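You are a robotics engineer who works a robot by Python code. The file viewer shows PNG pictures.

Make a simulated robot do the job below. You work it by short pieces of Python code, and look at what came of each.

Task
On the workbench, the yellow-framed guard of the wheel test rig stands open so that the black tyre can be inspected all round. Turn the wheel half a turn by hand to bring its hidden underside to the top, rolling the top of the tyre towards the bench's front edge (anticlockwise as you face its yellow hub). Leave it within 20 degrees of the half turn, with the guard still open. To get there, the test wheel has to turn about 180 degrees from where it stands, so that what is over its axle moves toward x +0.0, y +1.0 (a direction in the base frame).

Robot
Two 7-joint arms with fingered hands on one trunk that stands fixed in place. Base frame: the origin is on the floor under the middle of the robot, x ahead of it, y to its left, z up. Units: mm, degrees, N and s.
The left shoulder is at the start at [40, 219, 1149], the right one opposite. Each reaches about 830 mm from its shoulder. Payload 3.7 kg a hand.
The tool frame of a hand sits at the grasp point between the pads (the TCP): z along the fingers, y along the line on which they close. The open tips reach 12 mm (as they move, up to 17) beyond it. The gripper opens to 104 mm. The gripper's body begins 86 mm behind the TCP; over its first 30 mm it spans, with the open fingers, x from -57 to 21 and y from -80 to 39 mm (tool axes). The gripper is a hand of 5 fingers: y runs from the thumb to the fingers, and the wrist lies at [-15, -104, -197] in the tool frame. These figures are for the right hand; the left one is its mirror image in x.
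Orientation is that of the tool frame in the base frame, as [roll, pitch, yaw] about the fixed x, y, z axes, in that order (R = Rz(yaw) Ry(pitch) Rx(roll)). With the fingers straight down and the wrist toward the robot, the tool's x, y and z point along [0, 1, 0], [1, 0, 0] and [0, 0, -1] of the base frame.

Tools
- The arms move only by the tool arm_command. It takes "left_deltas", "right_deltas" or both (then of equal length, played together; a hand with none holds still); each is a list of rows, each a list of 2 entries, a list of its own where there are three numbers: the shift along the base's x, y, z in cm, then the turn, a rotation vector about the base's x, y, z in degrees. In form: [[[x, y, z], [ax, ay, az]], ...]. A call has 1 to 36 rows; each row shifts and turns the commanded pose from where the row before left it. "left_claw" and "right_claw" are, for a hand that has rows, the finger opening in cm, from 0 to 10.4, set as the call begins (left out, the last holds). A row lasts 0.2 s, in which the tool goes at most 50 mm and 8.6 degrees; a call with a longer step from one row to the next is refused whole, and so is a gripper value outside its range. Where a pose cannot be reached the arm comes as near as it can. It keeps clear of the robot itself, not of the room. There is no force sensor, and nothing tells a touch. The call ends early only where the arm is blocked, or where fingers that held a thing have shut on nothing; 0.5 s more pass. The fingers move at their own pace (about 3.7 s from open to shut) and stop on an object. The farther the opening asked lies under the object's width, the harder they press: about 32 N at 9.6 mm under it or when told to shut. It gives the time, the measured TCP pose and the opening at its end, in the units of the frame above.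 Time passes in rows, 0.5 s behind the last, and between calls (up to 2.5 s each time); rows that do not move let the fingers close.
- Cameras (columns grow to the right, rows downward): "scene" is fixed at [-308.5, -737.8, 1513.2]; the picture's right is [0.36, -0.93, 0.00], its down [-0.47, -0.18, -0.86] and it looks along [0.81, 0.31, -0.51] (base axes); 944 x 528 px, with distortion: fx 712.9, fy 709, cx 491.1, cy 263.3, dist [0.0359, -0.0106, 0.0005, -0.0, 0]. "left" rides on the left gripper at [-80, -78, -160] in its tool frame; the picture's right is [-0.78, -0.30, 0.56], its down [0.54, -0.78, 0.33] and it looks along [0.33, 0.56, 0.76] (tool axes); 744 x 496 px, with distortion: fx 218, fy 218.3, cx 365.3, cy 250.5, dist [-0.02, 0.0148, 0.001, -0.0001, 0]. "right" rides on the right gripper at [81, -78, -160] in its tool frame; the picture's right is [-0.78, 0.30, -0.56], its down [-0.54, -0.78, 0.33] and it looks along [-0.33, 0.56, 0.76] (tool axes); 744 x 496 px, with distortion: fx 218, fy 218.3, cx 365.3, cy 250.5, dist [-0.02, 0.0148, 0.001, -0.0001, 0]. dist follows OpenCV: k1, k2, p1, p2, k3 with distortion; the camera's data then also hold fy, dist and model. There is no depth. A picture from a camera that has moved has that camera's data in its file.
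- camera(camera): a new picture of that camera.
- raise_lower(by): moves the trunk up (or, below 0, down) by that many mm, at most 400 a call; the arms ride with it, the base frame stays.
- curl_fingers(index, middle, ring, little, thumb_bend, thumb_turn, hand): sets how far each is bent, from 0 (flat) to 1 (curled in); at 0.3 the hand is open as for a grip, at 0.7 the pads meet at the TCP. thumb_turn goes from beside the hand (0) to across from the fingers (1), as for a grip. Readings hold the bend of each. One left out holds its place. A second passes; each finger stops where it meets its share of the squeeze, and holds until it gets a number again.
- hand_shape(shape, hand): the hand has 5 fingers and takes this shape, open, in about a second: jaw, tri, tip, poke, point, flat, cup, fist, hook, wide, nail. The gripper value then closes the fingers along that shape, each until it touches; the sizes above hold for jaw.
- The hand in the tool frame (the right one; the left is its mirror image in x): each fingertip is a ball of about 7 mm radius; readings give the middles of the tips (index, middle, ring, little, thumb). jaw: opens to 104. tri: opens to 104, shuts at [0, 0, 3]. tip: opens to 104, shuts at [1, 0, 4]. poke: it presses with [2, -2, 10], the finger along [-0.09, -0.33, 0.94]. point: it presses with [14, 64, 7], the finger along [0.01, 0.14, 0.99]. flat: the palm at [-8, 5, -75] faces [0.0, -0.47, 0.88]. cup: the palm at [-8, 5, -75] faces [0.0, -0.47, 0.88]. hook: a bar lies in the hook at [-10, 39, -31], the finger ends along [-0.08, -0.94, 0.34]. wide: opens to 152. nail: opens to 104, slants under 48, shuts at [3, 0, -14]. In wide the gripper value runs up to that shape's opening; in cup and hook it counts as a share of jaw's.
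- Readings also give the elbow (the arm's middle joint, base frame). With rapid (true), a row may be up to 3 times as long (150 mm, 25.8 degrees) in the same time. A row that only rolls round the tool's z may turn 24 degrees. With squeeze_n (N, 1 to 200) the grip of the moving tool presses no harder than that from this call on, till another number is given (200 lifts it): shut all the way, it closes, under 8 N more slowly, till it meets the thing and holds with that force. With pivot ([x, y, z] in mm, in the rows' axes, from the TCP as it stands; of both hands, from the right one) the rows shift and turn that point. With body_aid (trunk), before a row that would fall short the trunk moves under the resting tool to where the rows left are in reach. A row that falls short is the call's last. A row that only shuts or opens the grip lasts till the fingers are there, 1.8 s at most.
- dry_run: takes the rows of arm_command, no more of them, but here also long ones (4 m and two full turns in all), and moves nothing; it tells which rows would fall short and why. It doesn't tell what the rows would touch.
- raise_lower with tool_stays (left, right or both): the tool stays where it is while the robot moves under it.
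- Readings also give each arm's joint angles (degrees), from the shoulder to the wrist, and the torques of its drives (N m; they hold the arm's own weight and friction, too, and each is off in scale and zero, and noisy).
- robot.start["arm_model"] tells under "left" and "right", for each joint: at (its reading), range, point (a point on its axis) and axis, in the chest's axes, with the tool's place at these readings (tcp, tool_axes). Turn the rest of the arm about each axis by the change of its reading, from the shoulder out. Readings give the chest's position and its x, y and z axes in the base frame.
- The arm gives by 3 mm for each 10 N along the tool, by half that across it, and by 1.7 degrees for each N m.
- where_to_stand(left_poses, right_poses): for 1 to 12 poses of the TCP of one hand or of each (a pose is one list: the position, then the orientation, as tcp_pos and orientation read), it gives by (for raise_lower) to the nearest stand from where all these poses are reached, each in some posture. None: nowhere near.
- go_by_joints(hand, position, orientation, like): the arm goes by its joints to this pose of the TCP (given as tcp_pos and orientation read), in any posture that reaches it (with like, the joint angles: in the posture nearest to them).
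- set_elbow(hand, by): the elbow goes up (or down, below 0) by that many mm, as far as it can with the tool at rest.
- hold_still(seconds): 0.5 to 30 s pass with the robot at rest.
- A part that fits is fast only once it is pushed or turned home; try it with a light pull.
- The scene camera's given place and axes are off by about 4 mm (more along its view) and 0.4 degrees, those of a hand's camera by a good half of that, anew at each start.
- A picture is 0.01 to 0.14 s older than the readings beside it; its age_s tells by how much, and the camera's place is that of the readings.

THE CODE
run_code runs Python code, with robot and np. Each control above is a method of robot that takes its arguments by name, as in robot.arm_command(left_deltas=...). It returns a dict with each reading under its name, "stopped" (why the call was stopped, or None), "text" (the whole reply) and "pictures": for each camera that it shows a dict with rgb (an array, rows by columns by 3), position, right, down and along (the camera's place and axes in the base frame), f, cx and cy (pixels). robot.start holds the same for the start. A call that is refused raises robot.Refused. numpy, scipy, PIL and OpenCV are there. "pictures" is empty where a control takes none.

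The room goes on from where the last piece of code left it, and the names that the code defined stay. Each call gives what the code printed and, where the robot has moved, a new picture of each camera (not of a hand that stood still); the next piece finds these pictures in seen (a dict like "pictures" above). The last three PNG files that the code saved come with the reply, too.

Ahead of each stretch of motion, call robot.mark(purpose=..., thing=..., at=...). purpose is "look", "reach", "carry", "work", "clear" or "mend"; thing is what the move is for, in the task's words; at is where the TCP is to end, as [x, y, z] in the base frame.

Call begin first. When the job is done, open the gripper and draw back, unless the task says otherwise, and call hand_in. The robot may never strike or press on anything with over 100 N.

Request:
begin()

```text
The code runs in /workdir/runs/start0.
time: 0.0
left_tcp_pos: [420.5, -67.9, 1157.9]
left_orientation: [-180.0, -0.1, 90.0]
left_width: 103.4
left_shape: jaw
left_bend: [0.3, 0.3, 0.3, 0.3, 0.3, 0.97]
left_fingertips: [[-6.2, 58.3, 3.1], [11.4, 59.0, 4.2], [28.0, 59.8, -0.1], [42.9, 57.8, -19.8], [0.3, -59.6, 1.6]]
left_joint angles: [126.0, 7.8, -89.0, 96.3, 89.1, -90.9, 88.6]
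left_joint torques: [8.86, 2.83, 4.59, -4.24, -0.67, -0.07, -0.08]
left_elbow: [296.9, 242.2, 1332.2]
right_tcp_pos: [351.6, -461.2, 1164.9]
right_orientation: [180.0, 0.0, 89.9]
right_width: 103.7
right_shape: jaw
right_bend: [0.3, 0.3, 0.3, 0.3, 0.3, 0.97]
right_fingertips: [[6.2, 58.7, 3.0], [-11.3, 59.0, 3.9], [-27.6, 58.7, 0.1], [-42.7, 57.2, -19.0], [-0.1, -58.9, 1.6]]
right_joint angles: [54.0, 98.5, -14.8, 108.2, 98.4, -89.7, 15.9]
right_joint torques: [5.39, 9.09, 5.08, -1.28, -0.31, 0.61, -0.02]
right_elbow: [17.9, -535.0, 1189.2]
trunk travel left (down, up): [-386.0, 86.0]
chest position: [1.7, -2.7, 1147.1]
chest axes: [[1.0, -0.0004, -0.0009], [0.0004, 1.0, 0.0024], [0.0009, -0.0024, 1.0]]
at 0 s; pictures: scene, right, left
```

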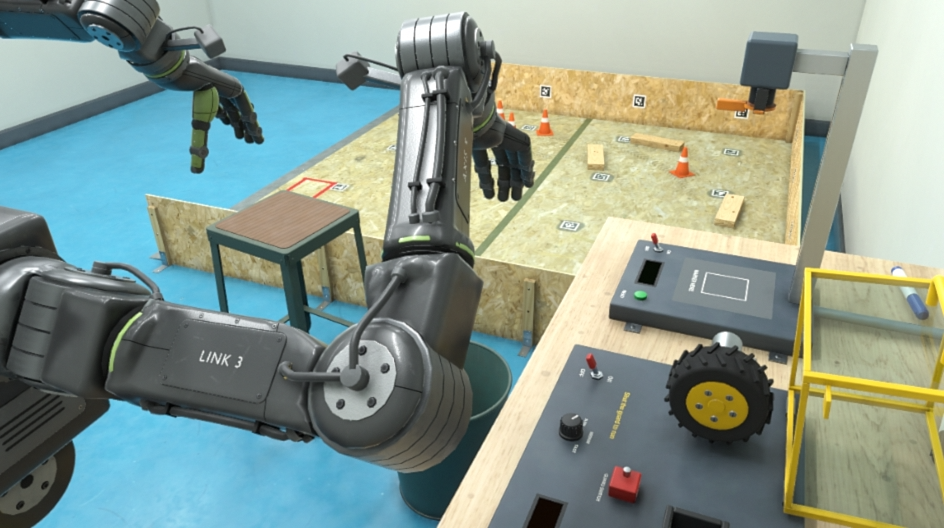

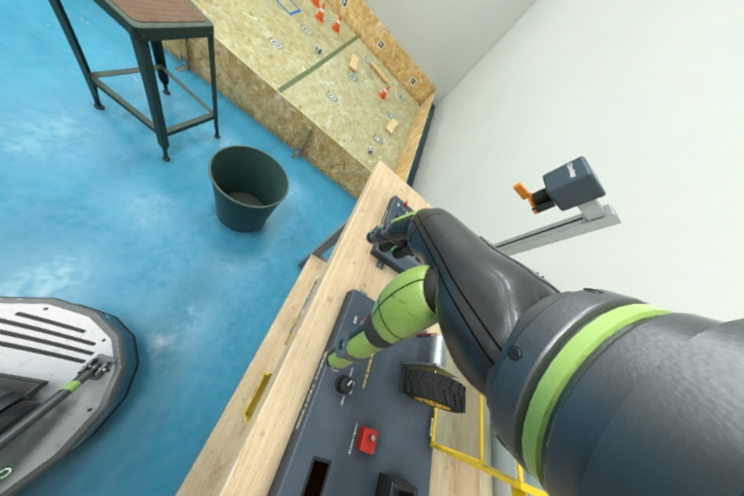

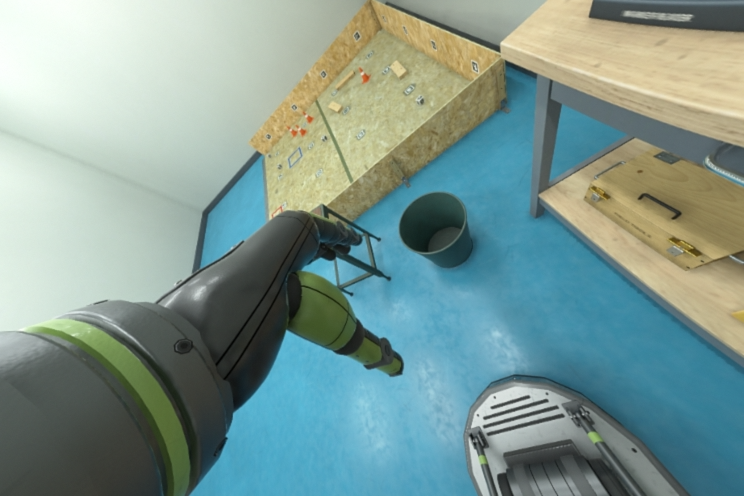

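```python
import cv2, json
from PIL import Image
P=robot.start["pictures"]
for k,v in P.items():
    print(k,{a:(b if a!='rgb' else b.shape) for a,b in v.items()})
print({k:v for k,v in robot.start.items() if k not in('pictures','text')})
def crop(p,box,s,name):
    im=Image.fromarray(p['rgb']).crop(box); im=im.resize((im.width*s,im.height*s),Image.BICUBIC); im.save(name)
crop(P['scene'],(620,290,860,500),5,'a.png')
crop(P['right'],(340,300,540,496),5,'b.png')
```

```text
scene {'position': array([-308.5, -737.8, 1513.2]), 'right': array([ 0.3595, -0.9332,  0.    ]), 'down': array([-0.4714, -0.1816, -0.863 ]), 'along': array([ 0.8053,  0.3102, -0.5052]), 'f': 712.9, 'cx': 491.1, 'cy': 263.3, 'fy': 709.0, 'dist': array([ 0.0359, -0.0106,  0.0005, -0.    ,  0.    ]), 'model': 'radial', 'age_s': 0.103, 'rgb': (528, 944, 3)}
right {'position': array([ 273.6, -379. , 1322.8]), 'right': array([ 0.2958, -0.7764,  0.5564]), 'down': array([-0.7774, -0.5341, -0.3321]), 'along': array([ 0.5551, -0.3345, -0.7616]), 'f': 218.0, 'cx': 365.3, 'cy': 250.5, 'fy': 218.3, 'dist': array([-0.02  ,  0.0148,  0.001 , -0.0001,  0.    ]), 'model': 'radial', 'age_s': 0.018, 'rgb': (496, 744, 3)}
left {'position': array([ 344.4, -149.6, 1317.2]), 'right': array([-0.296 , -0.7753, -0.5579]), 'down': array([-0.7768,  0.5354, -0.3318]), 'along': array([ 0.5559,  0.3352, -0.7607]), 'f': 218.0, 'cx': 365.3, 'cy': 250.5, 'fy': 218.3, 'dist': array([-0.02  ,  0.0148,  0.001 , -0.0001,  0.    ]), 'model': 'radial', 'age_s': 0.043, 'rgb': (496, 744, 3)}
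{'stopped': None, 'time': 0.0, 'left_tcp_pos': [420.5, -67.9, 1157.9], 'left_orientation': [-180.0, -0.1, 90.0], 'left_width': 103.4, 'left_shape': 'jaw', 'left_bend': [0.3, 0.3, 0.3, 0.3, 0.3, 0.97], 'left_fingertips': [[-6.2, 58.3, 3.1], [11.4, 59.0, 4.2], [28.0, 59.8, -0.1], [42.9, 57.8, -19.8], [0.3, -59.6, 1.6]], 'left_joint angles': [126.0, 7.8, -89.0, 96.3, 89.1, -90.9, 88.6], 'left_joint torques': [8.86, 2.83, 4.59, -4.24, -0.67, -0.07, -0.08], 'left_elbow': [296.9, 242.2, 1332.2], 'right_tcp_pos': [351.6, -461.2, 1164.9], 'right_orientation': [180.0, 0.0, 89.9], 'right_width': 103.7, 'right_shape': 'jaw', 'right_bend': [0.3, 0.3, 0.3, 0.3, 0.3, 0.97], 'right_fingertips': [[6.2, 58.7, 3.0], [-11.3, 59.0, 3.9], [-27.6, 58.7, 0.1], [-42.7, 57.2, -19.0], [-0.1, -58.9, 1.6]], 'right_joint angles': [54.0, 98.5, -14.8, 108.2, 98.4, -89.7, 15.9], 'right_joint torques': [5.39, 9.09, 5.08, -1.28, -0.31, 0.61, -0.02], 'right_elbow': [17.9, -535.0, 1189.2], 'trunk travel left (down, up)': [-386.0, 86.0], 'chest position': [1.7, -2.7, 1147.1], 'chest axes': [[1.0, -0.0004, -0.0009], [0.0004, 1.0, 0.0024], [0.0009, -0.0024, 1.0]], 'arm_model': {'left': {'at': [125.95, 7.79, -89.03, 96.32, 89.06, -90.86, 88.56], 'range': [[-66.0, 170.0], [-23.0, 147.0], [-147.0, 147.0], [2.0, 144.0], [-164.0, 164.0], [-115.0, 115.0], [-172.0, 172.0]], 'point': [[39.0, 153.3, 0.3], [39.0, 221.9, 0.1], [115.2, 234.9, 55.5], [295.2, 245.5, 186.6], [312.4, 152.4, 201.3], [314.5, -46.6, 207.5], [347.7, -46.8, 163.6]], 'axis': [[0.0, -1.0, 0.0024], [-0.5878, 0.0019, 0.809], [-0.8015, -0.1369, -0.5821], [0.5896, -0.0186, -0.8075], [-0.0108, 0.9995, -0.0309], [-0.7979, -0.0273, -0.6022], [-0.6025, 0.0033, 0.7981]], 'slides': [False, False, False, False, False, False, False], 'tcp': [419.1, -62.4, 10.4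], 'tool_axes': [[0.0003, 1.0, -0.0038], [1.0, -0.0003, 0.0009], [0.0009, -0.0038, -1.0]]}, 'right': {'at': [53.98, 98.49, -14.79, 108.21, 98.37, -89.7, 15.86], 'range': [[-66.0, 170.0], [-23.0, 147.0], [-147.0, 147.0], [2.0, 144.0], [-164.0, 164.0], [-115.0, 115.0], [-172.0, 172.0]], 'point': [[39.0, -147.9, 1.0], [39.0, -216.4, 1.1], [27.6, -310.5, 9.6], [16.5, -530.8, 42.1], [91.3, -524.1, 101.6], [244.8, -469.4, 216.0], [277.9, -469.6, 172.1]], 'axis': [[0.0, -1.0, 0.0024], [-0.5874, -0.0019, -0.8093], [-0.1195, -0.9888, 0.089], [-0.6241, 0.1445, 0.7679], [0.7709, 0.2746, 0.5748], [0.2173, -0.9615, 0.1681], [0.6028, -0.0033, -0.7979]], 'slides': [False, False, False, False, False, False, False], 'tcp': [349.5, -455.2, 18.8], 'tool_axes': [[0.0008, 1.0, -0.0035], [1.0, -0.0008, 0.0013], [0.0012, -0.0035, -1.0]]}}}
at 0 s; pictures: a.png, b.png
```

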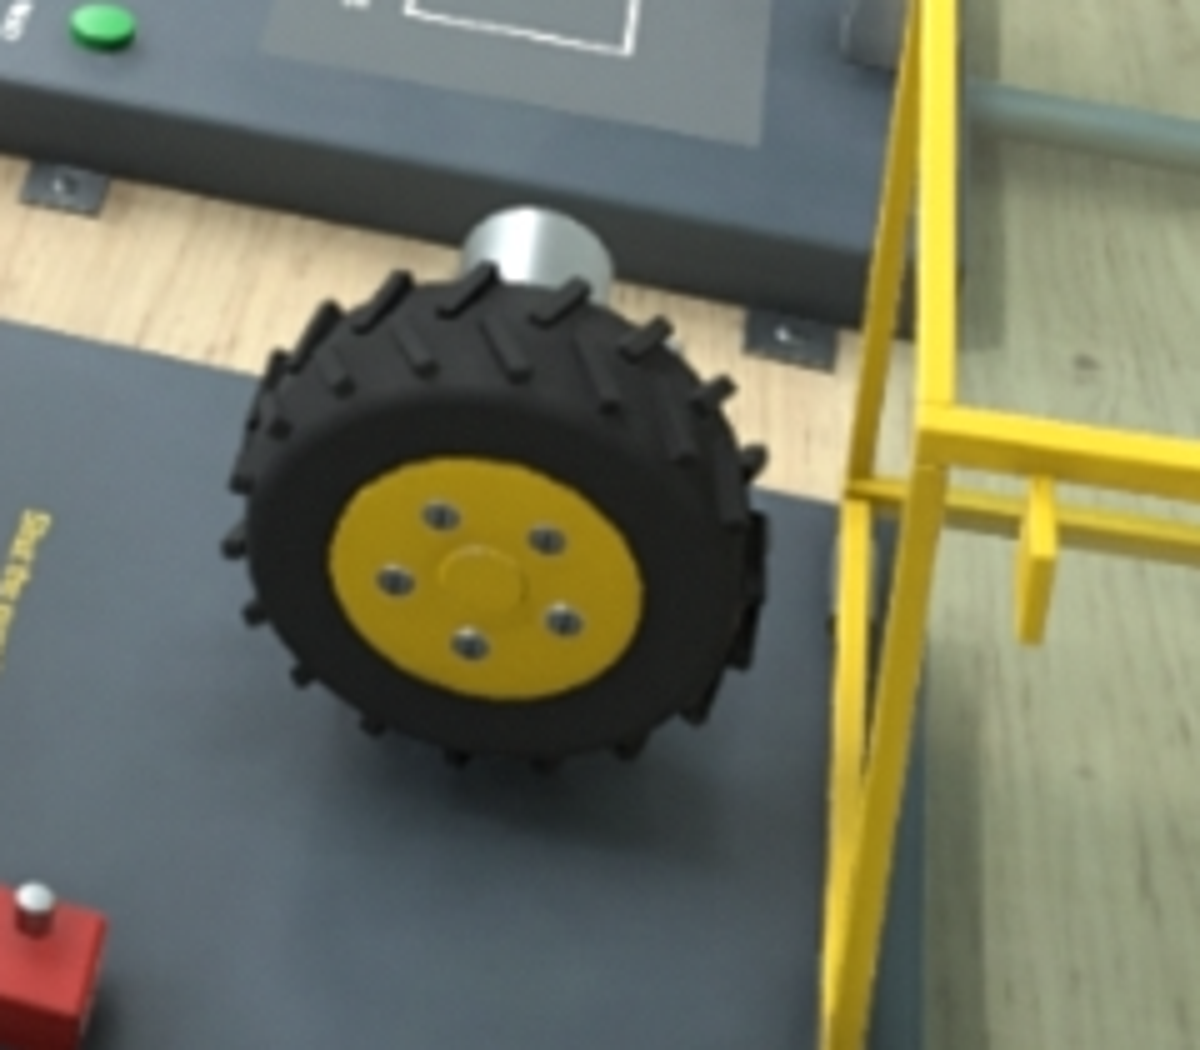

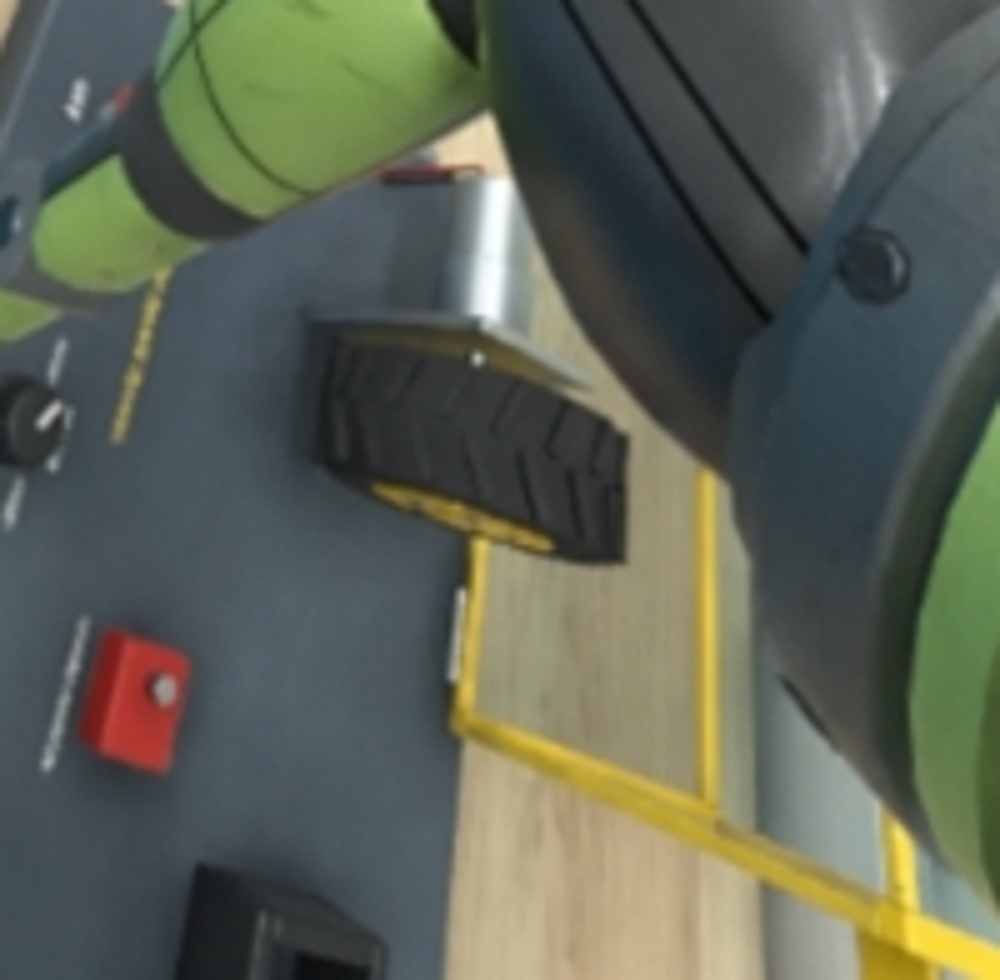

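```python
def K(p): return np.array([[p['f'],0,p['cx']],[0,p['fy'],p['cy']],[0,0,1.]])
def ray(p,uv):
    n=cv2.undistortPoints(np.array([[uv]],float),K(p),np.array(p['dist'],float))[0,0]
    d=n[0]*np.array(p['right'])+n[1]*np.array(p['down'])+np.array(p['along'])
    return np.array(p['position'],float),d/np.linalg.norm(d)
def proj(p,X):
    X=np.atleast_2d(X).astype(float)
    R=np.array([p['right'],p['down'],p['along']])
    c=(X-p['position'])@R.T
    uv,_=cv2.projectPoints(c,np.zeros(3),np.zeros(3),K(p),np.array(p['dist'],float))
    return uv[:,0]
def tri(*obs):
    A=np.zeros((3,3));b=np.zeros(3);rs=[]
    for p,uv in obs:
        o,d=ray(p,uv);M=np.eye(3)-np.outer(d,d);A+=M;b+=M@o;rs.append((o,d))
    X=np.linalg.solve(A,b)
    return X.round(1),[round(float(np.linalg.norm(np.cross(X-o,d))),1) for o,d in rs]
def plane(p,uv,ax,val):
    o,d=ray(p,uv);return o+d*(val-o[ax])/d[ax]
S,Rr=P['scene'],P['right']
sa=lambda x,y:(620+x/5-0.4,290+y/5-0.4)
rb=lambda x,y:(340+x/5-0.4,300+y/5-0.4)
print('hub',tri((S,sa(484,580)),(Rr,rb(462,517))))
print('switch pin',tri((S,sa(35,895)),(Rr,rb(165,688))))
print('knob',tri((S,(571,421)),(Rr,rb(35,418))))
crop(S,(440,200,944,528),3,'a.png')
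crop(Rr,(240,160,640,496),3,'b.png')
```

```text
hub (array([ 313.8, -751.9, 1000.3]), [1.3, 1.3])
switch pin (array([ 237.7, -676.1,  952.6]), [2.0, 2.0])
knob (array([ 295. , -601.9,  944.6]), [1.2, 1.2])
at 0 s; pictures: a.png, b.png
```

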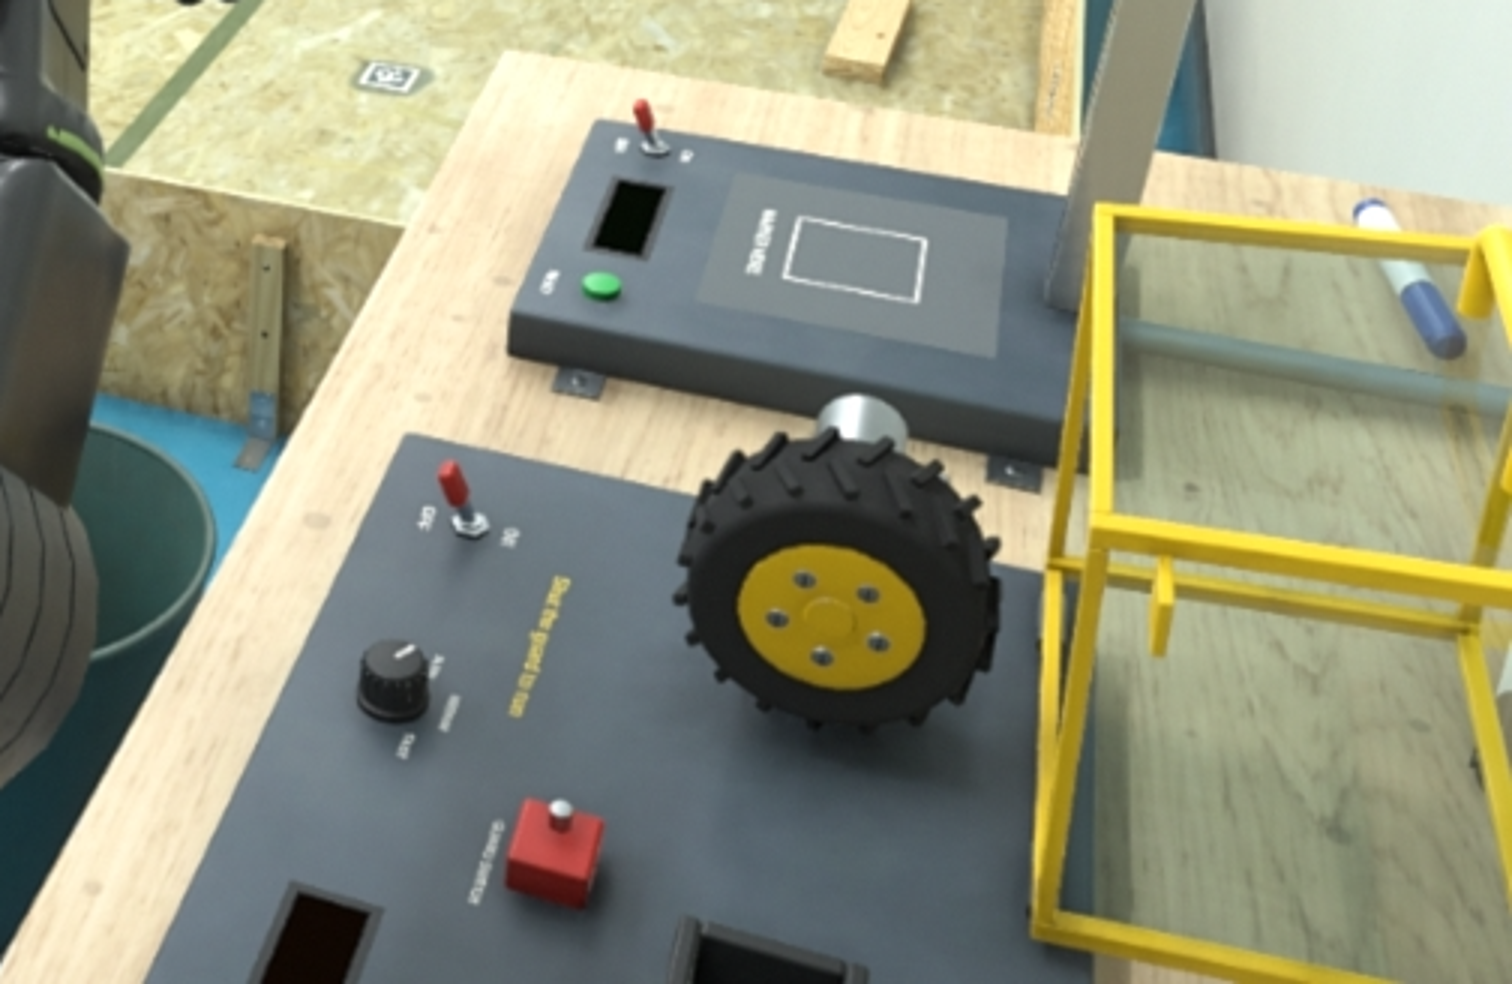

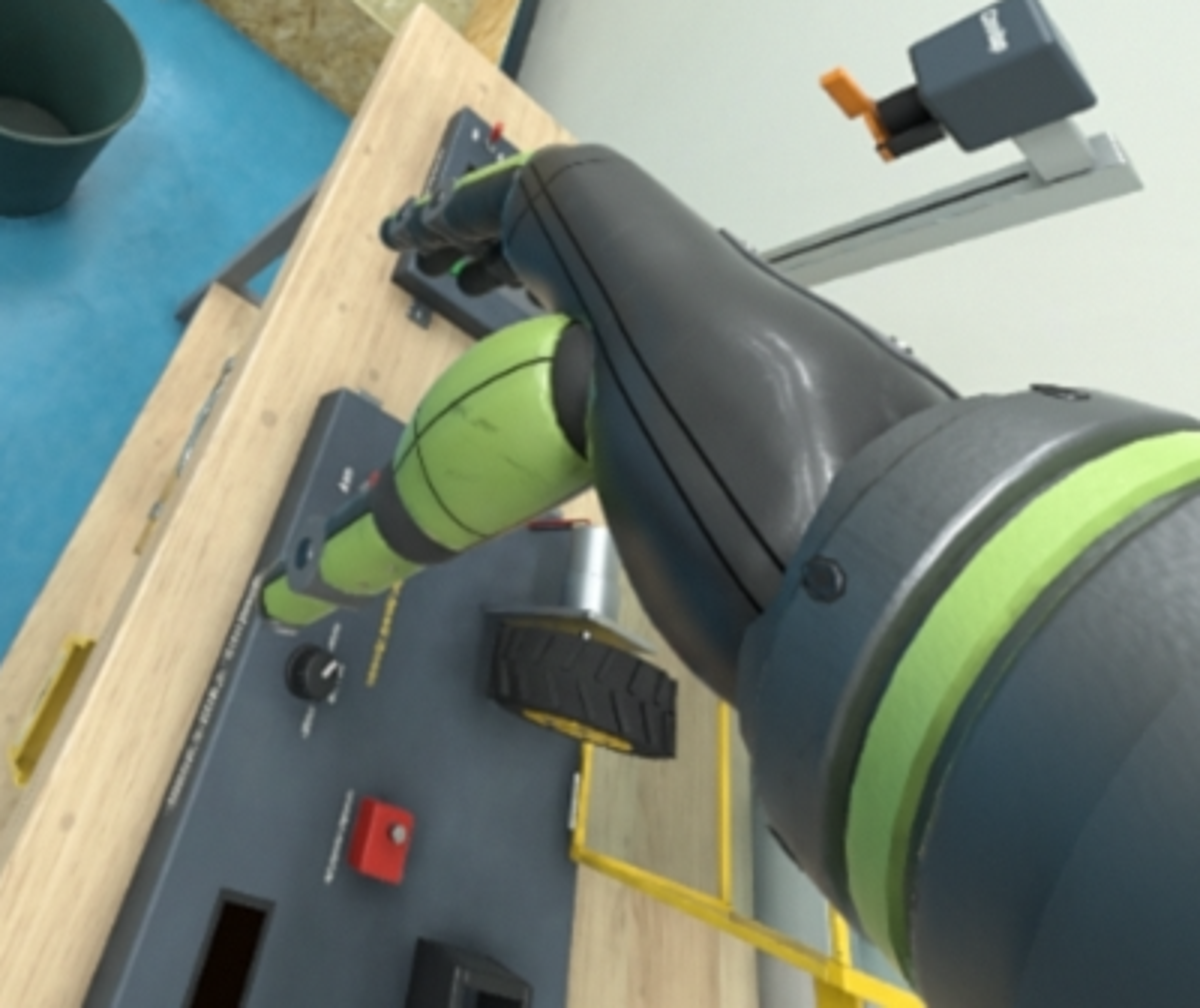

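```python
s3=lambda x,y:(440+x/3-0.33,200+y/3-0.33)
r3=lambda x,y:(240+x/3-0.33,160+y/3-0.33)
print('deck corner',tri((S,s3(405,434)),(Rr,r3(345,390))))
print('guard low near',tri((S,s3(1040,930)),(Rr,r3(578,855))))
print('display corner',tri((S,s3(382,910)),(Rr,r3(273,903))))
print('display corner2',tri((S,s3(291,883)),(Rr,r3(222,889))))
print('black box',tri((S,s3(686,918)),(Rr,r3(455,965))))
print('bench corner',tri((S,s3(505,52)),(Rr,r3(423,4))))
print('cam cap',tri((S,(730,104)),(Rr,r3(845,92))))
print('mast top',tri((S,(864,46)),(Rr,r3(1115,160))))
# wheel
for n,uv in dict(L=(330,560),R=(643,595),T=(465,457),B=(505,700),tL=(247,545),tB=(510,757),lugL=(222,545),lugB=(545,775),lugB2=(455,768)).items():
    X=plane(S,sa(*uv),0,316);print(n,X.round(1),np.linalg.norm(X[1:]-plane(S,sa(485,578),0,316)[1:]).round(1))
for uv in [(441,516),(547,540),(563,621),(470,644),(395,580)]:
    X=plane(S,sa(*uv),0,314);print('bolt',X.round(1))
for uv in [(1100,522),(1103,208),(1055,565),(1040,930),(1160,650)]:
    print(uv,[plane(S,s3(*uv),1,y).round(0) for y in(-830,-840,-850,-870)])
```

```text
deck corner (array([ 461.2, -562.6,  927.1]), [0.6, 0.6])
guard low near (array([ 253.9, -833.3,  941.2]), [1.2, 1.2])
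display corner (array([ 193. , -625.9,  928.3]), [2.2, 2.2])
display corner2 (array([ 193.1, -593.8,  928.9]), [1.5, 1.5])
black box (array([ 195. , -723.7,  962.7]), [2.7, 2.7])
bench corner (array([ 932.5, -503.5,  891.5]), [0.7, 0.7])
cam cap (array([ 696.4, -699.1, 1208.2]), [0.5, 0.5])
mast top (array([ 698.6, -842.5, 1294.3]), [2.7, 2.7])
L [ 316.  -721.4  995.4] 31.7
R [ 316.  -783.5 1005.9] 31.3
T [ 316.  -744.1 1030.8] 31.5
B [ 316.  -761.6  968.9] 32.8
tL [ 316.  -703.9  994.1] 49.2
tB [ 316.  -765.   953.4] 48.6
lugL [ 316.  -698.8  992.4] 54.5
lugB [ 316.  -772.7  950.9] 53.5
lugB2 [ 316.  -754.5  946.4] 54.1
bolt [ 314.  -741.7 1015.7]
bolt [ 314.  -763.  1015.9]
bolt [ 314.  -769.4  995.7]
bolt [ 314.  -752.4  983.5]
bolt [ 314.  -735.1  995.9]
(1100, 522) [array([ 336., -830., 1051.]), array([ 405., -840., 1001.]), array([ 475., -850.,  951.]), array([ 615., -870.,  851.])]
(1103, 208) [array([ 555., -830., 1053.]), array([ 649., -840., 1003.]), array([ 742., -850.,  953.]), array([ 930., -870.,  853.])]
(1055, 565) [array([ 412., -830.,  972.]), array([ 490., -840.,  913.]), array([ 568., -850.,  855.]), array([ 725., -870.,  737.])]
(1040, 930) [array([ 231., -830.,  965.]), array([ 290., -840.,  906.]), array([ 349., -850.,  847.]), array([ 466., -870.,  728.])]
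(1160, 650) [array([ 183., -830., 1124.]), array([ 236., -840., 1082.]), array([ 290., -850., 1040.]), array([ 396., -870.,  956.])]
at 0 s; pictures: none, as the robot has not moved
```

```python
from PIL import ImageDraw
from scipy.spatial.transform import Rotation as Rot
def overlay(p,box,s,name,curves=(),pts=()):
    im=Image.fromarray(p['rgb']).crop(box); im=im.resize((im.width*s,im.height*s),Image.BICUBIC)
    a=np.asarray(im).astype(float)/255; im=Image.fromarray((a**0.7*255).astype(np.uint8))
    d=ImageDraw.Draw(im)
    f=lambda X:[tuple((uv+0.5-box[:2])*s) for uv in proj(p,X)]
    for c,col in curves: d.line(f(c),fill=col,width=1)
    for X in pts:
        u,v=f(X)[0]; d.ellipse([u-3,v-3,u+3,v+3],outline='red')
    im.save(name)
def circ(x,r,C):
    t=np.linspace(0,2*np.pi,90);return np.c_[np.full(90,x),C[0]+r*np.sin(t),C[1]+r*np.cos(t)]
C=np.array([-752.3,1001.3])
cv=[(circ(315,31.5,C),'red'),(circ(318,54,C),'lime'),(circ(352,54,C),'cyan')]
g=np.array([[254,-833,941],[254,-818,1110],[448,-818,1110],[448,-834,943],[254,-833,941]])
overlay(S,(650,320,820,470),6,'a.png',cv+[(g,'blue')])
overlay(Rr,(385,325,505,455),8,'b.png',cv+[(g,'blue')])
for uv in [(480,322),(590,385),(308,318)]:
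    print([plane(Rr,rb(*uv),2,z).round(0) for z in (928,1015,1025,1035)])
print('toggle',plane(S,s3(470,525),2,930), tri((S,s3(450,465)),(Rr,r3(376,478))))
```

```text
[array([ 402., -831.,  928.]), array([ 374., -732., 1015.]), array([ 370., -720., 1025.]), array([ 367., -709., 1035.])]
[array([ 400., -915.,  928.]), array([ 372., -797., 1015.]), array([ 369., -784., 1025.]), array([ 366., -770., 1035.])]
[array([ 368., -726.,  928.]), array([ 347., -649., 1015.]), array([ 345., -641., 1025.]), array([ 342., -632., 1035.])]
toggle [ 405.70149575 -606.48191293  930.        ] (array([ 407. , -593.7,  955.6]), [2.5, 2.5])
at 0 s; pictures: a.png, b.png
```

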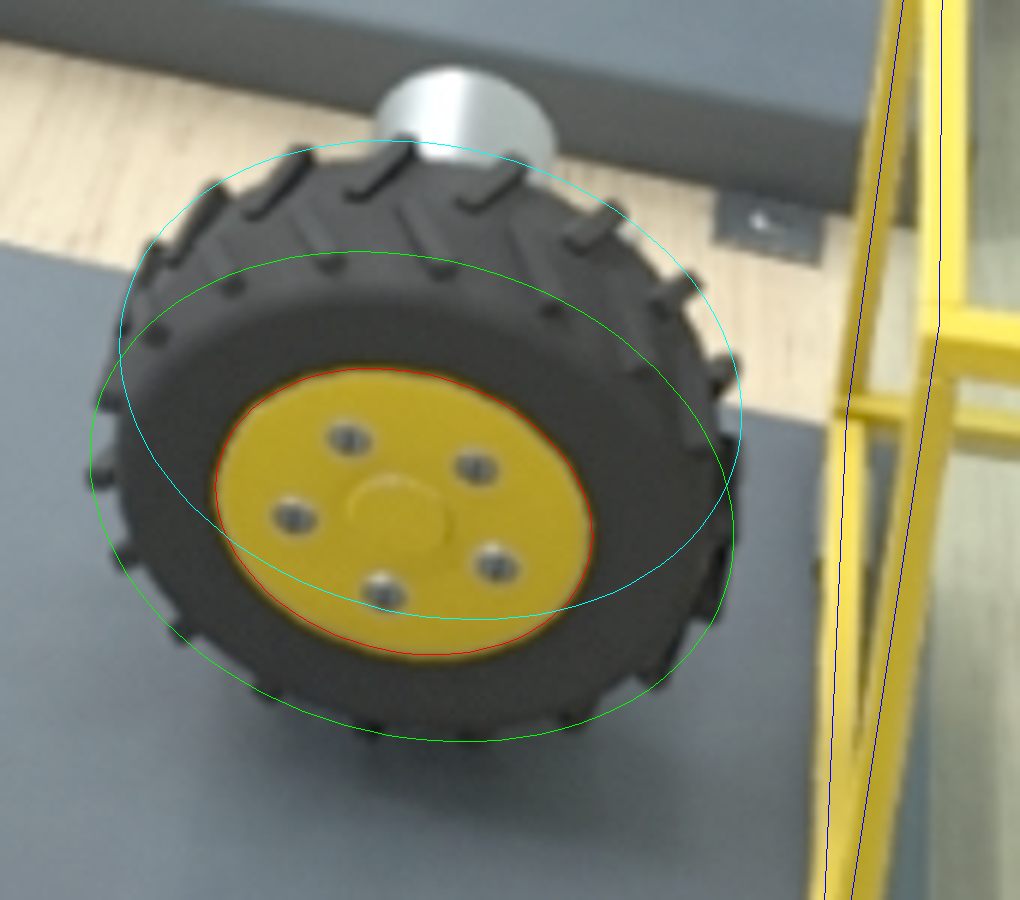

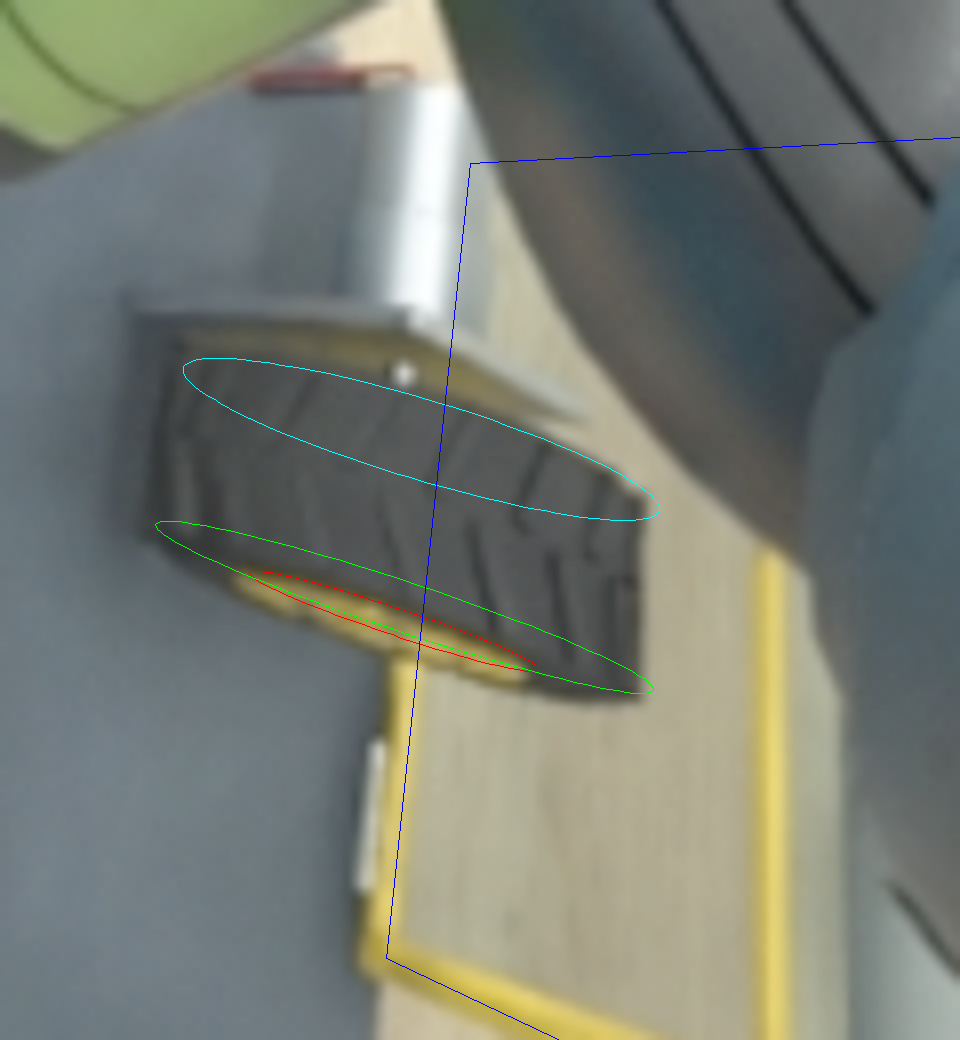

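```python
R0=Rot.from_euler('xyz',[180,0,0],degrees=True)
TIP=np.array([-2.5,59,3.5])   # between index and middle tips
XM=334.
def pose_tip(tip,phi):
    R=Rot.from_rotvec([-phi,0,0],degrees=True)*R0
    return np.array(tip,float)-R.apply(TIP),R
def pose_arc(th,r,phi):
    t=np.radians(th);return pose_tip([XM,C[0]+r*np.sin(t),C[1]+r*np.cos(t)],phi)
def rows_from(cur,poses):
    rows=[];p,R=cur
    for q,Q in poses:
        rows.append([((q-p)/10).tolist(),(Q*R.inv()).as_rotvec(degrees=True).tolist()]);p,R=q,Q
    return rows
def interp(a,b,n,ease=True):
    out=[];rv=(b[1]*a[1].inv()).as_rotvec()
    w=np.minimum(1,np.minimum(np.arange(1,n+1),np.arange(n,0,-1))/3.) if ease else np.ones(n)
    for s in np.cumsum(w)/w.sum():
        out.append((a[0]+s*(b[0]-a[0]),Rot.from_rotvec(rv*s)*a[1]))
    return out
cur=(np.array(robot.start['right_tcp_pos']),Rot.from_euler('xyz',robot.start['right_orientation'],degrees=True))
pre=pose_tip([XM,-768,1085],0)
app=interp(cur,pre,14)
stroke=[pose_arc(th,56,np.interp(th,[-70,110],[0,25])) for th in range(-70,111,15)]
print(pre[0],stroke[0][0],stroke[-1][0],stroke[-1][1].apply([0,0,1]))
print(robot.dry_run(right_deltas=rows_from(cur,app+stroke))['text'])
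```

```text
[ 336.5 -709.  1088.5] [ 336.5        -745.92278676 1023.95312803] [ 336.5        -644.72588988  960.38447179] [ 0.         -0.42261826 -0.90630779]
every row is in reach
right fingertips at the last pose, as now bent (base frame): [[341.0, -697.0, 982.0], [324.0, -698.0, 982.0], [307.0, -696.0, 986.0], [292.0, -686.0, 1002.0], [335.0, -590.0, 934.0]]
at 0 s; pictures: scene
```

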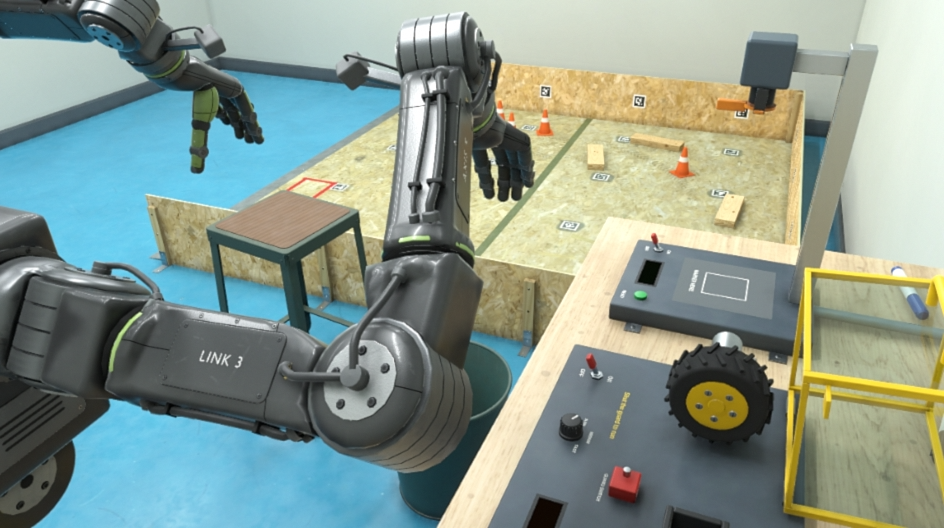

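```python
robot.mark(purpose="reach",thing="black tyre of the test wheel",at=pre[0].tolist())
r=robot.arm_command(right_deltas=rows_from(cur,app))
cmd=pre
print(r['text'])
```

```text
time: 4.1
left_tcp_pos: [420.7, -67.9, 1157.6]
left_orientation: [-180.0, -0.1, 90.0]
left_width: 103.4
left_shape: jaw
left_bend: [0.3, 0.3, 0.3, 0.3, 0.3, 0.97]
left_fingertips: [[-6.2, 58.3, 3.1], [11.4, 59.0, 4.2], [28.0, 59.8, -0.1], [42.9, 57.8, -19.8], [0.3, -59.6, 1.6]]
left_joint angles: [125.9, 7.8, -89.0, 96.3, 89.1, -90.9, 88.5]
left_joint torques: [8.87, 2.32, 4.61, -4.41, -0.7, -0.07, -0.1]
left_elbow: [296.8, 241.7, 1337.7]
right_tcp_pos: [333.4, -705.8, 1090.9]
right_orientation: [-179.7, -0.1, 0.2]
right_width: 103.7
right_shape: jaw
right_bend: [0.3, 0.3, 0.3, 0.3, 0.3, 0.97]
right_fingertips: [[6.2, 58.7, 3.0], [-11.3, 59.0, 3.9], [-27.6, 58.7, 0.1], [-42.7, 57.2, -19.0], [-0.1, -58.9, 1.6]]
right_joint angles: [14.7, 99.1, 1.1, 80.4, 59.7, -97.8, 71.9]
right_joint torques: [7.59, 18.43, 5.35, -0.14, -1.09, 0.1, 0.04]
right_elbow: [46.8, -534.1, 1202.5]
right joints allow a turn about the tool's z of: [70.0, -120.0]
trunk travel left (down, up): [-386.0, 86.0]
chest position: [1.8, -3.2, 1147.0]
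chest axes: [[1.0, 0.0, -0.001], [0.0, 1.0, 0.0028], [0.001, -0.0028, 1.0]]
at 4 s; pictures: scene, right
```

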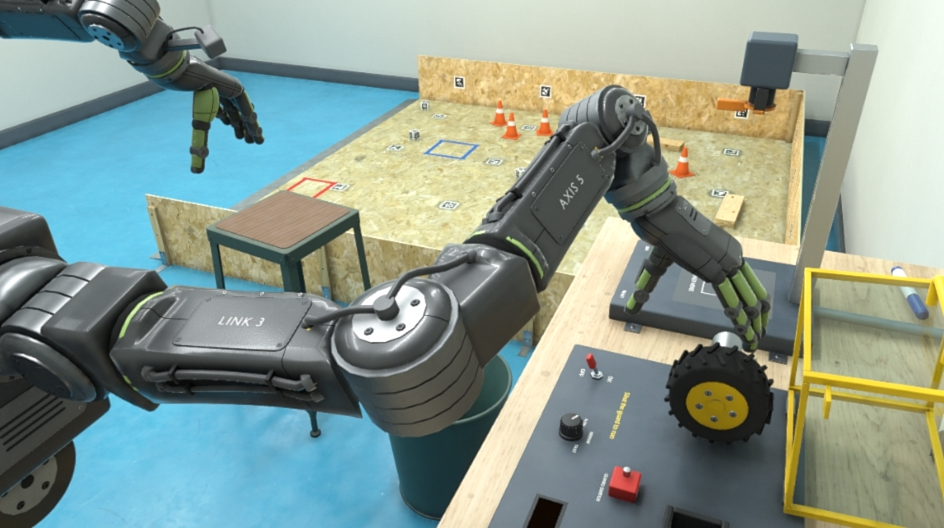

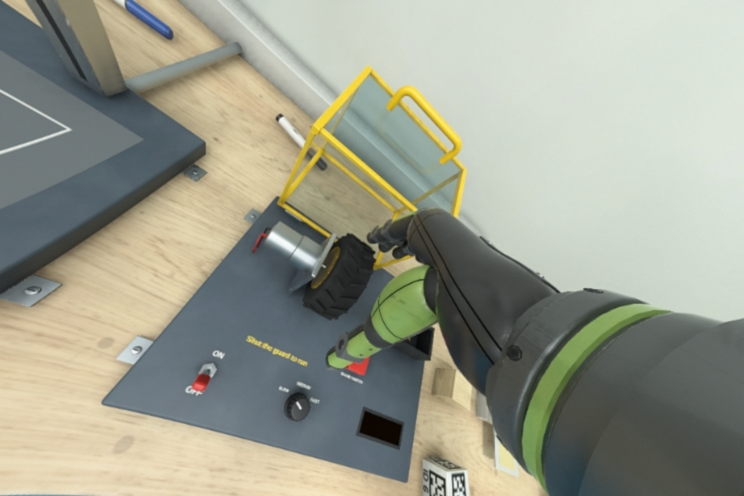

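```python
r=robot.camera(camera='right'); print(r['text']); R2=r['pictures']['right']; S2=seen['scene']
print(R2['position'],seen['right']['position'])
cv=[(circ(354,31.5,C),'red'),(circ(316,54,C),'lime'),(circ(352,54,C),'cyan')]
overlay(R2,(250,190,410,340),7,'b.png',cv+[(g,'blue')])
print('guard top far',tri((S,s3(1103,208)),(R2,(316,126))))
print('deck corner',tri((S,s3(405,434)),(Rr,r3(345,390)),(R2,(103,403))),tri((Rr,r3(345,390)),(R2,(103,403))))
print('knob',tri((S,(571,421)),(Rr,rb(35,418)),(R2,(297,408))))
Rm=Rot.from_euler('xyz',[-179.7,-0.1,0.2],degrees=True)
tips=np.array([333.4,-705.8,1090.9])+Rm.apply(robot.start['right_fingertips'])
overlay(S2,(600,200,840,460),4,'a.png',cv,tips)
```

```text
taken
[ 414.6 -627.4 1250.6] [ 414.6 -627.4 1250.6]
guard top far (array([ 446.8, -817.7, 1109. ]), [1.4, 1.4])
deck corner (array([ 458.9, -562.2,  929. ]), [1.4, 1.4, 1.4]) (array([ 458.5, -561.4,  929.4]), [1.2, 1.2])
knob (array([ 293.4, -601.4,  946.6]), [1.9, 1.7, 1.5])
at 4 s; pictures: b.png, a.png
```

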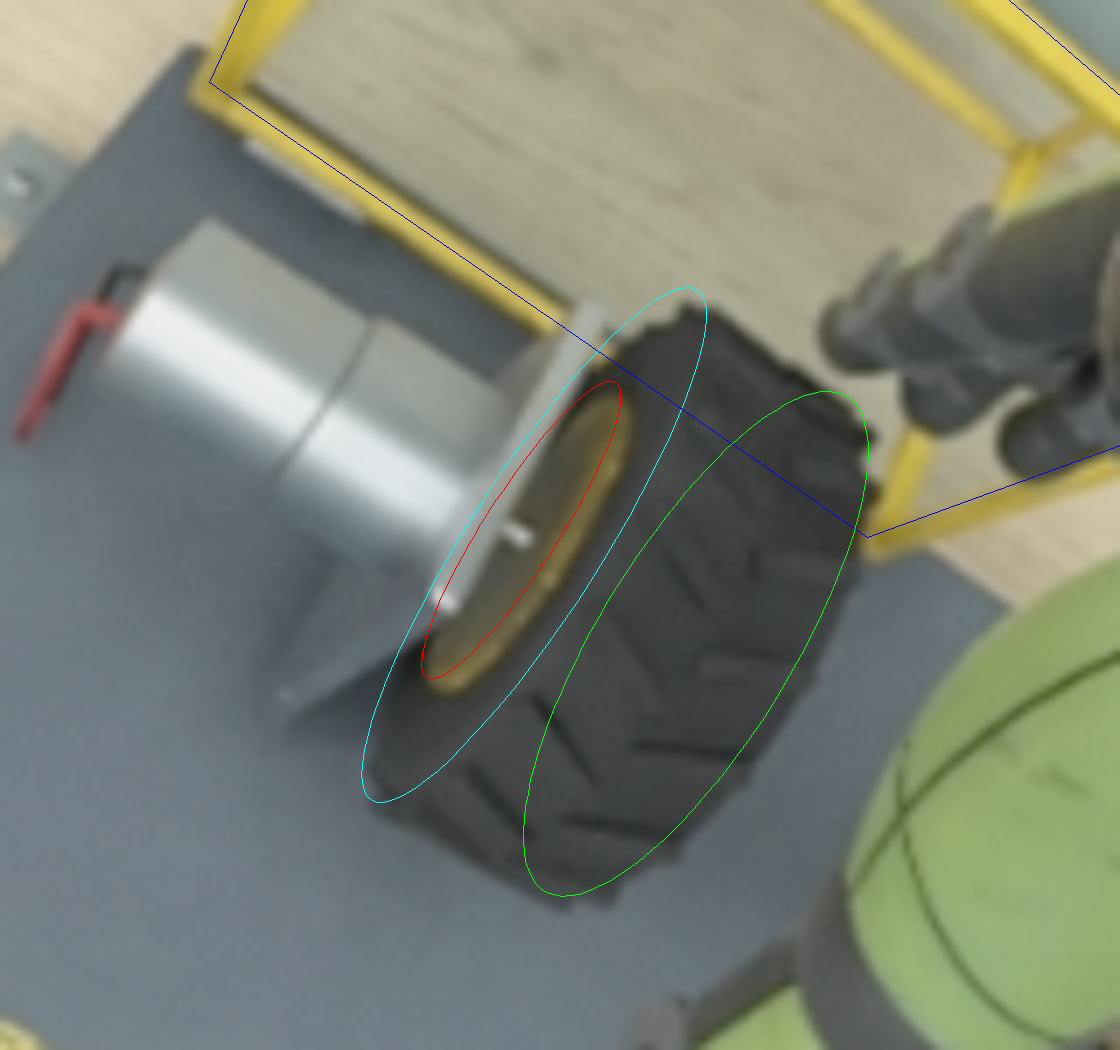

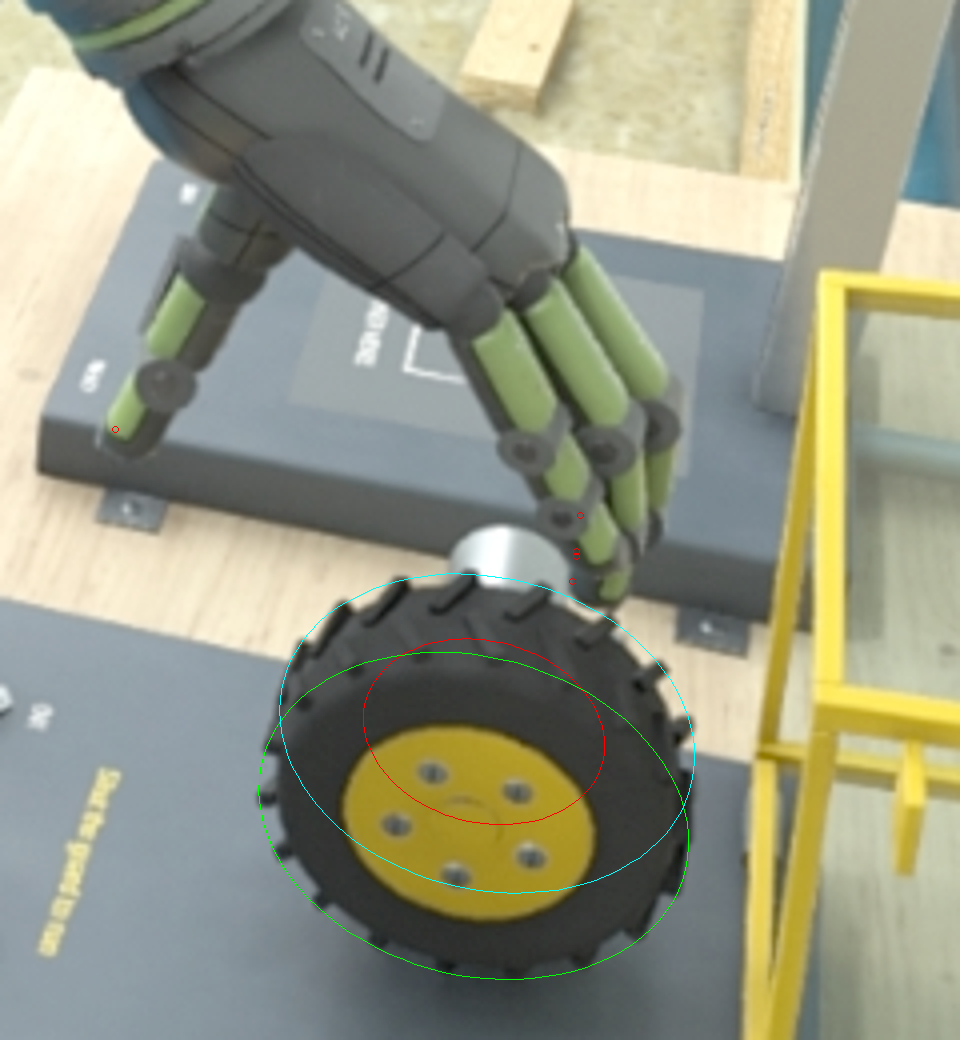

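```python
overlay(S2,(610,270,790,370),8,'a.png',(),tips)
overlay(R2,(90,200,450,496),4,'b.png',(),tips)
Rs=Rot.from_euler('xyz',robot.start['right_orientation'],degrees=True)
tips0=np.array(robot.start['right_tcp_pos'])+Rs.apply(robot.start['right_fingertips'])
Rl=Rot.from_euler('xyz',robot.start['left_orientation'],degrees=True)
tipsL=np.array(robot.start['left_tcp_pos'])+Rl.apply(robot.start['left_fingertips'])
overlay(S,(170,100,550,220),4,'c.png',(),np.r_[tips0,tipsL])
print(proj(S2,tips),proj(R2,tips),proj(S,tips0),proj(S,tipsL))
```

```text
[[744.59710994 328.35983103]
 [743.51542162 338.69629516]
 [742.71227967 344.77880258]
 [743.56517056 337.29198684]
 [628.291504   306.91943732]] [[374.12489855 238.62398417]
 [386.24382143 247.85612485]
 [399.67456666 255.05859227]
 [422.53153771 258.08547318]
 [338.13037643 361.40980853]] [[486.53692189 190.19047921]
 [500.46944375 193.01176886]
 [513.48672653 192.25764332]
 [525.74534218 179.57980108]
 [451.00208012 233.22453302]] [[255.15670954 136.12643914]
 [245.3126026  135.09733926]
 [235.51706359 130.5756766 ]
 [223.40254709 116.51852629]
 [193.39332399 163.90699807]]
at 4 s; pictures: a.png, b.png, c.png
```

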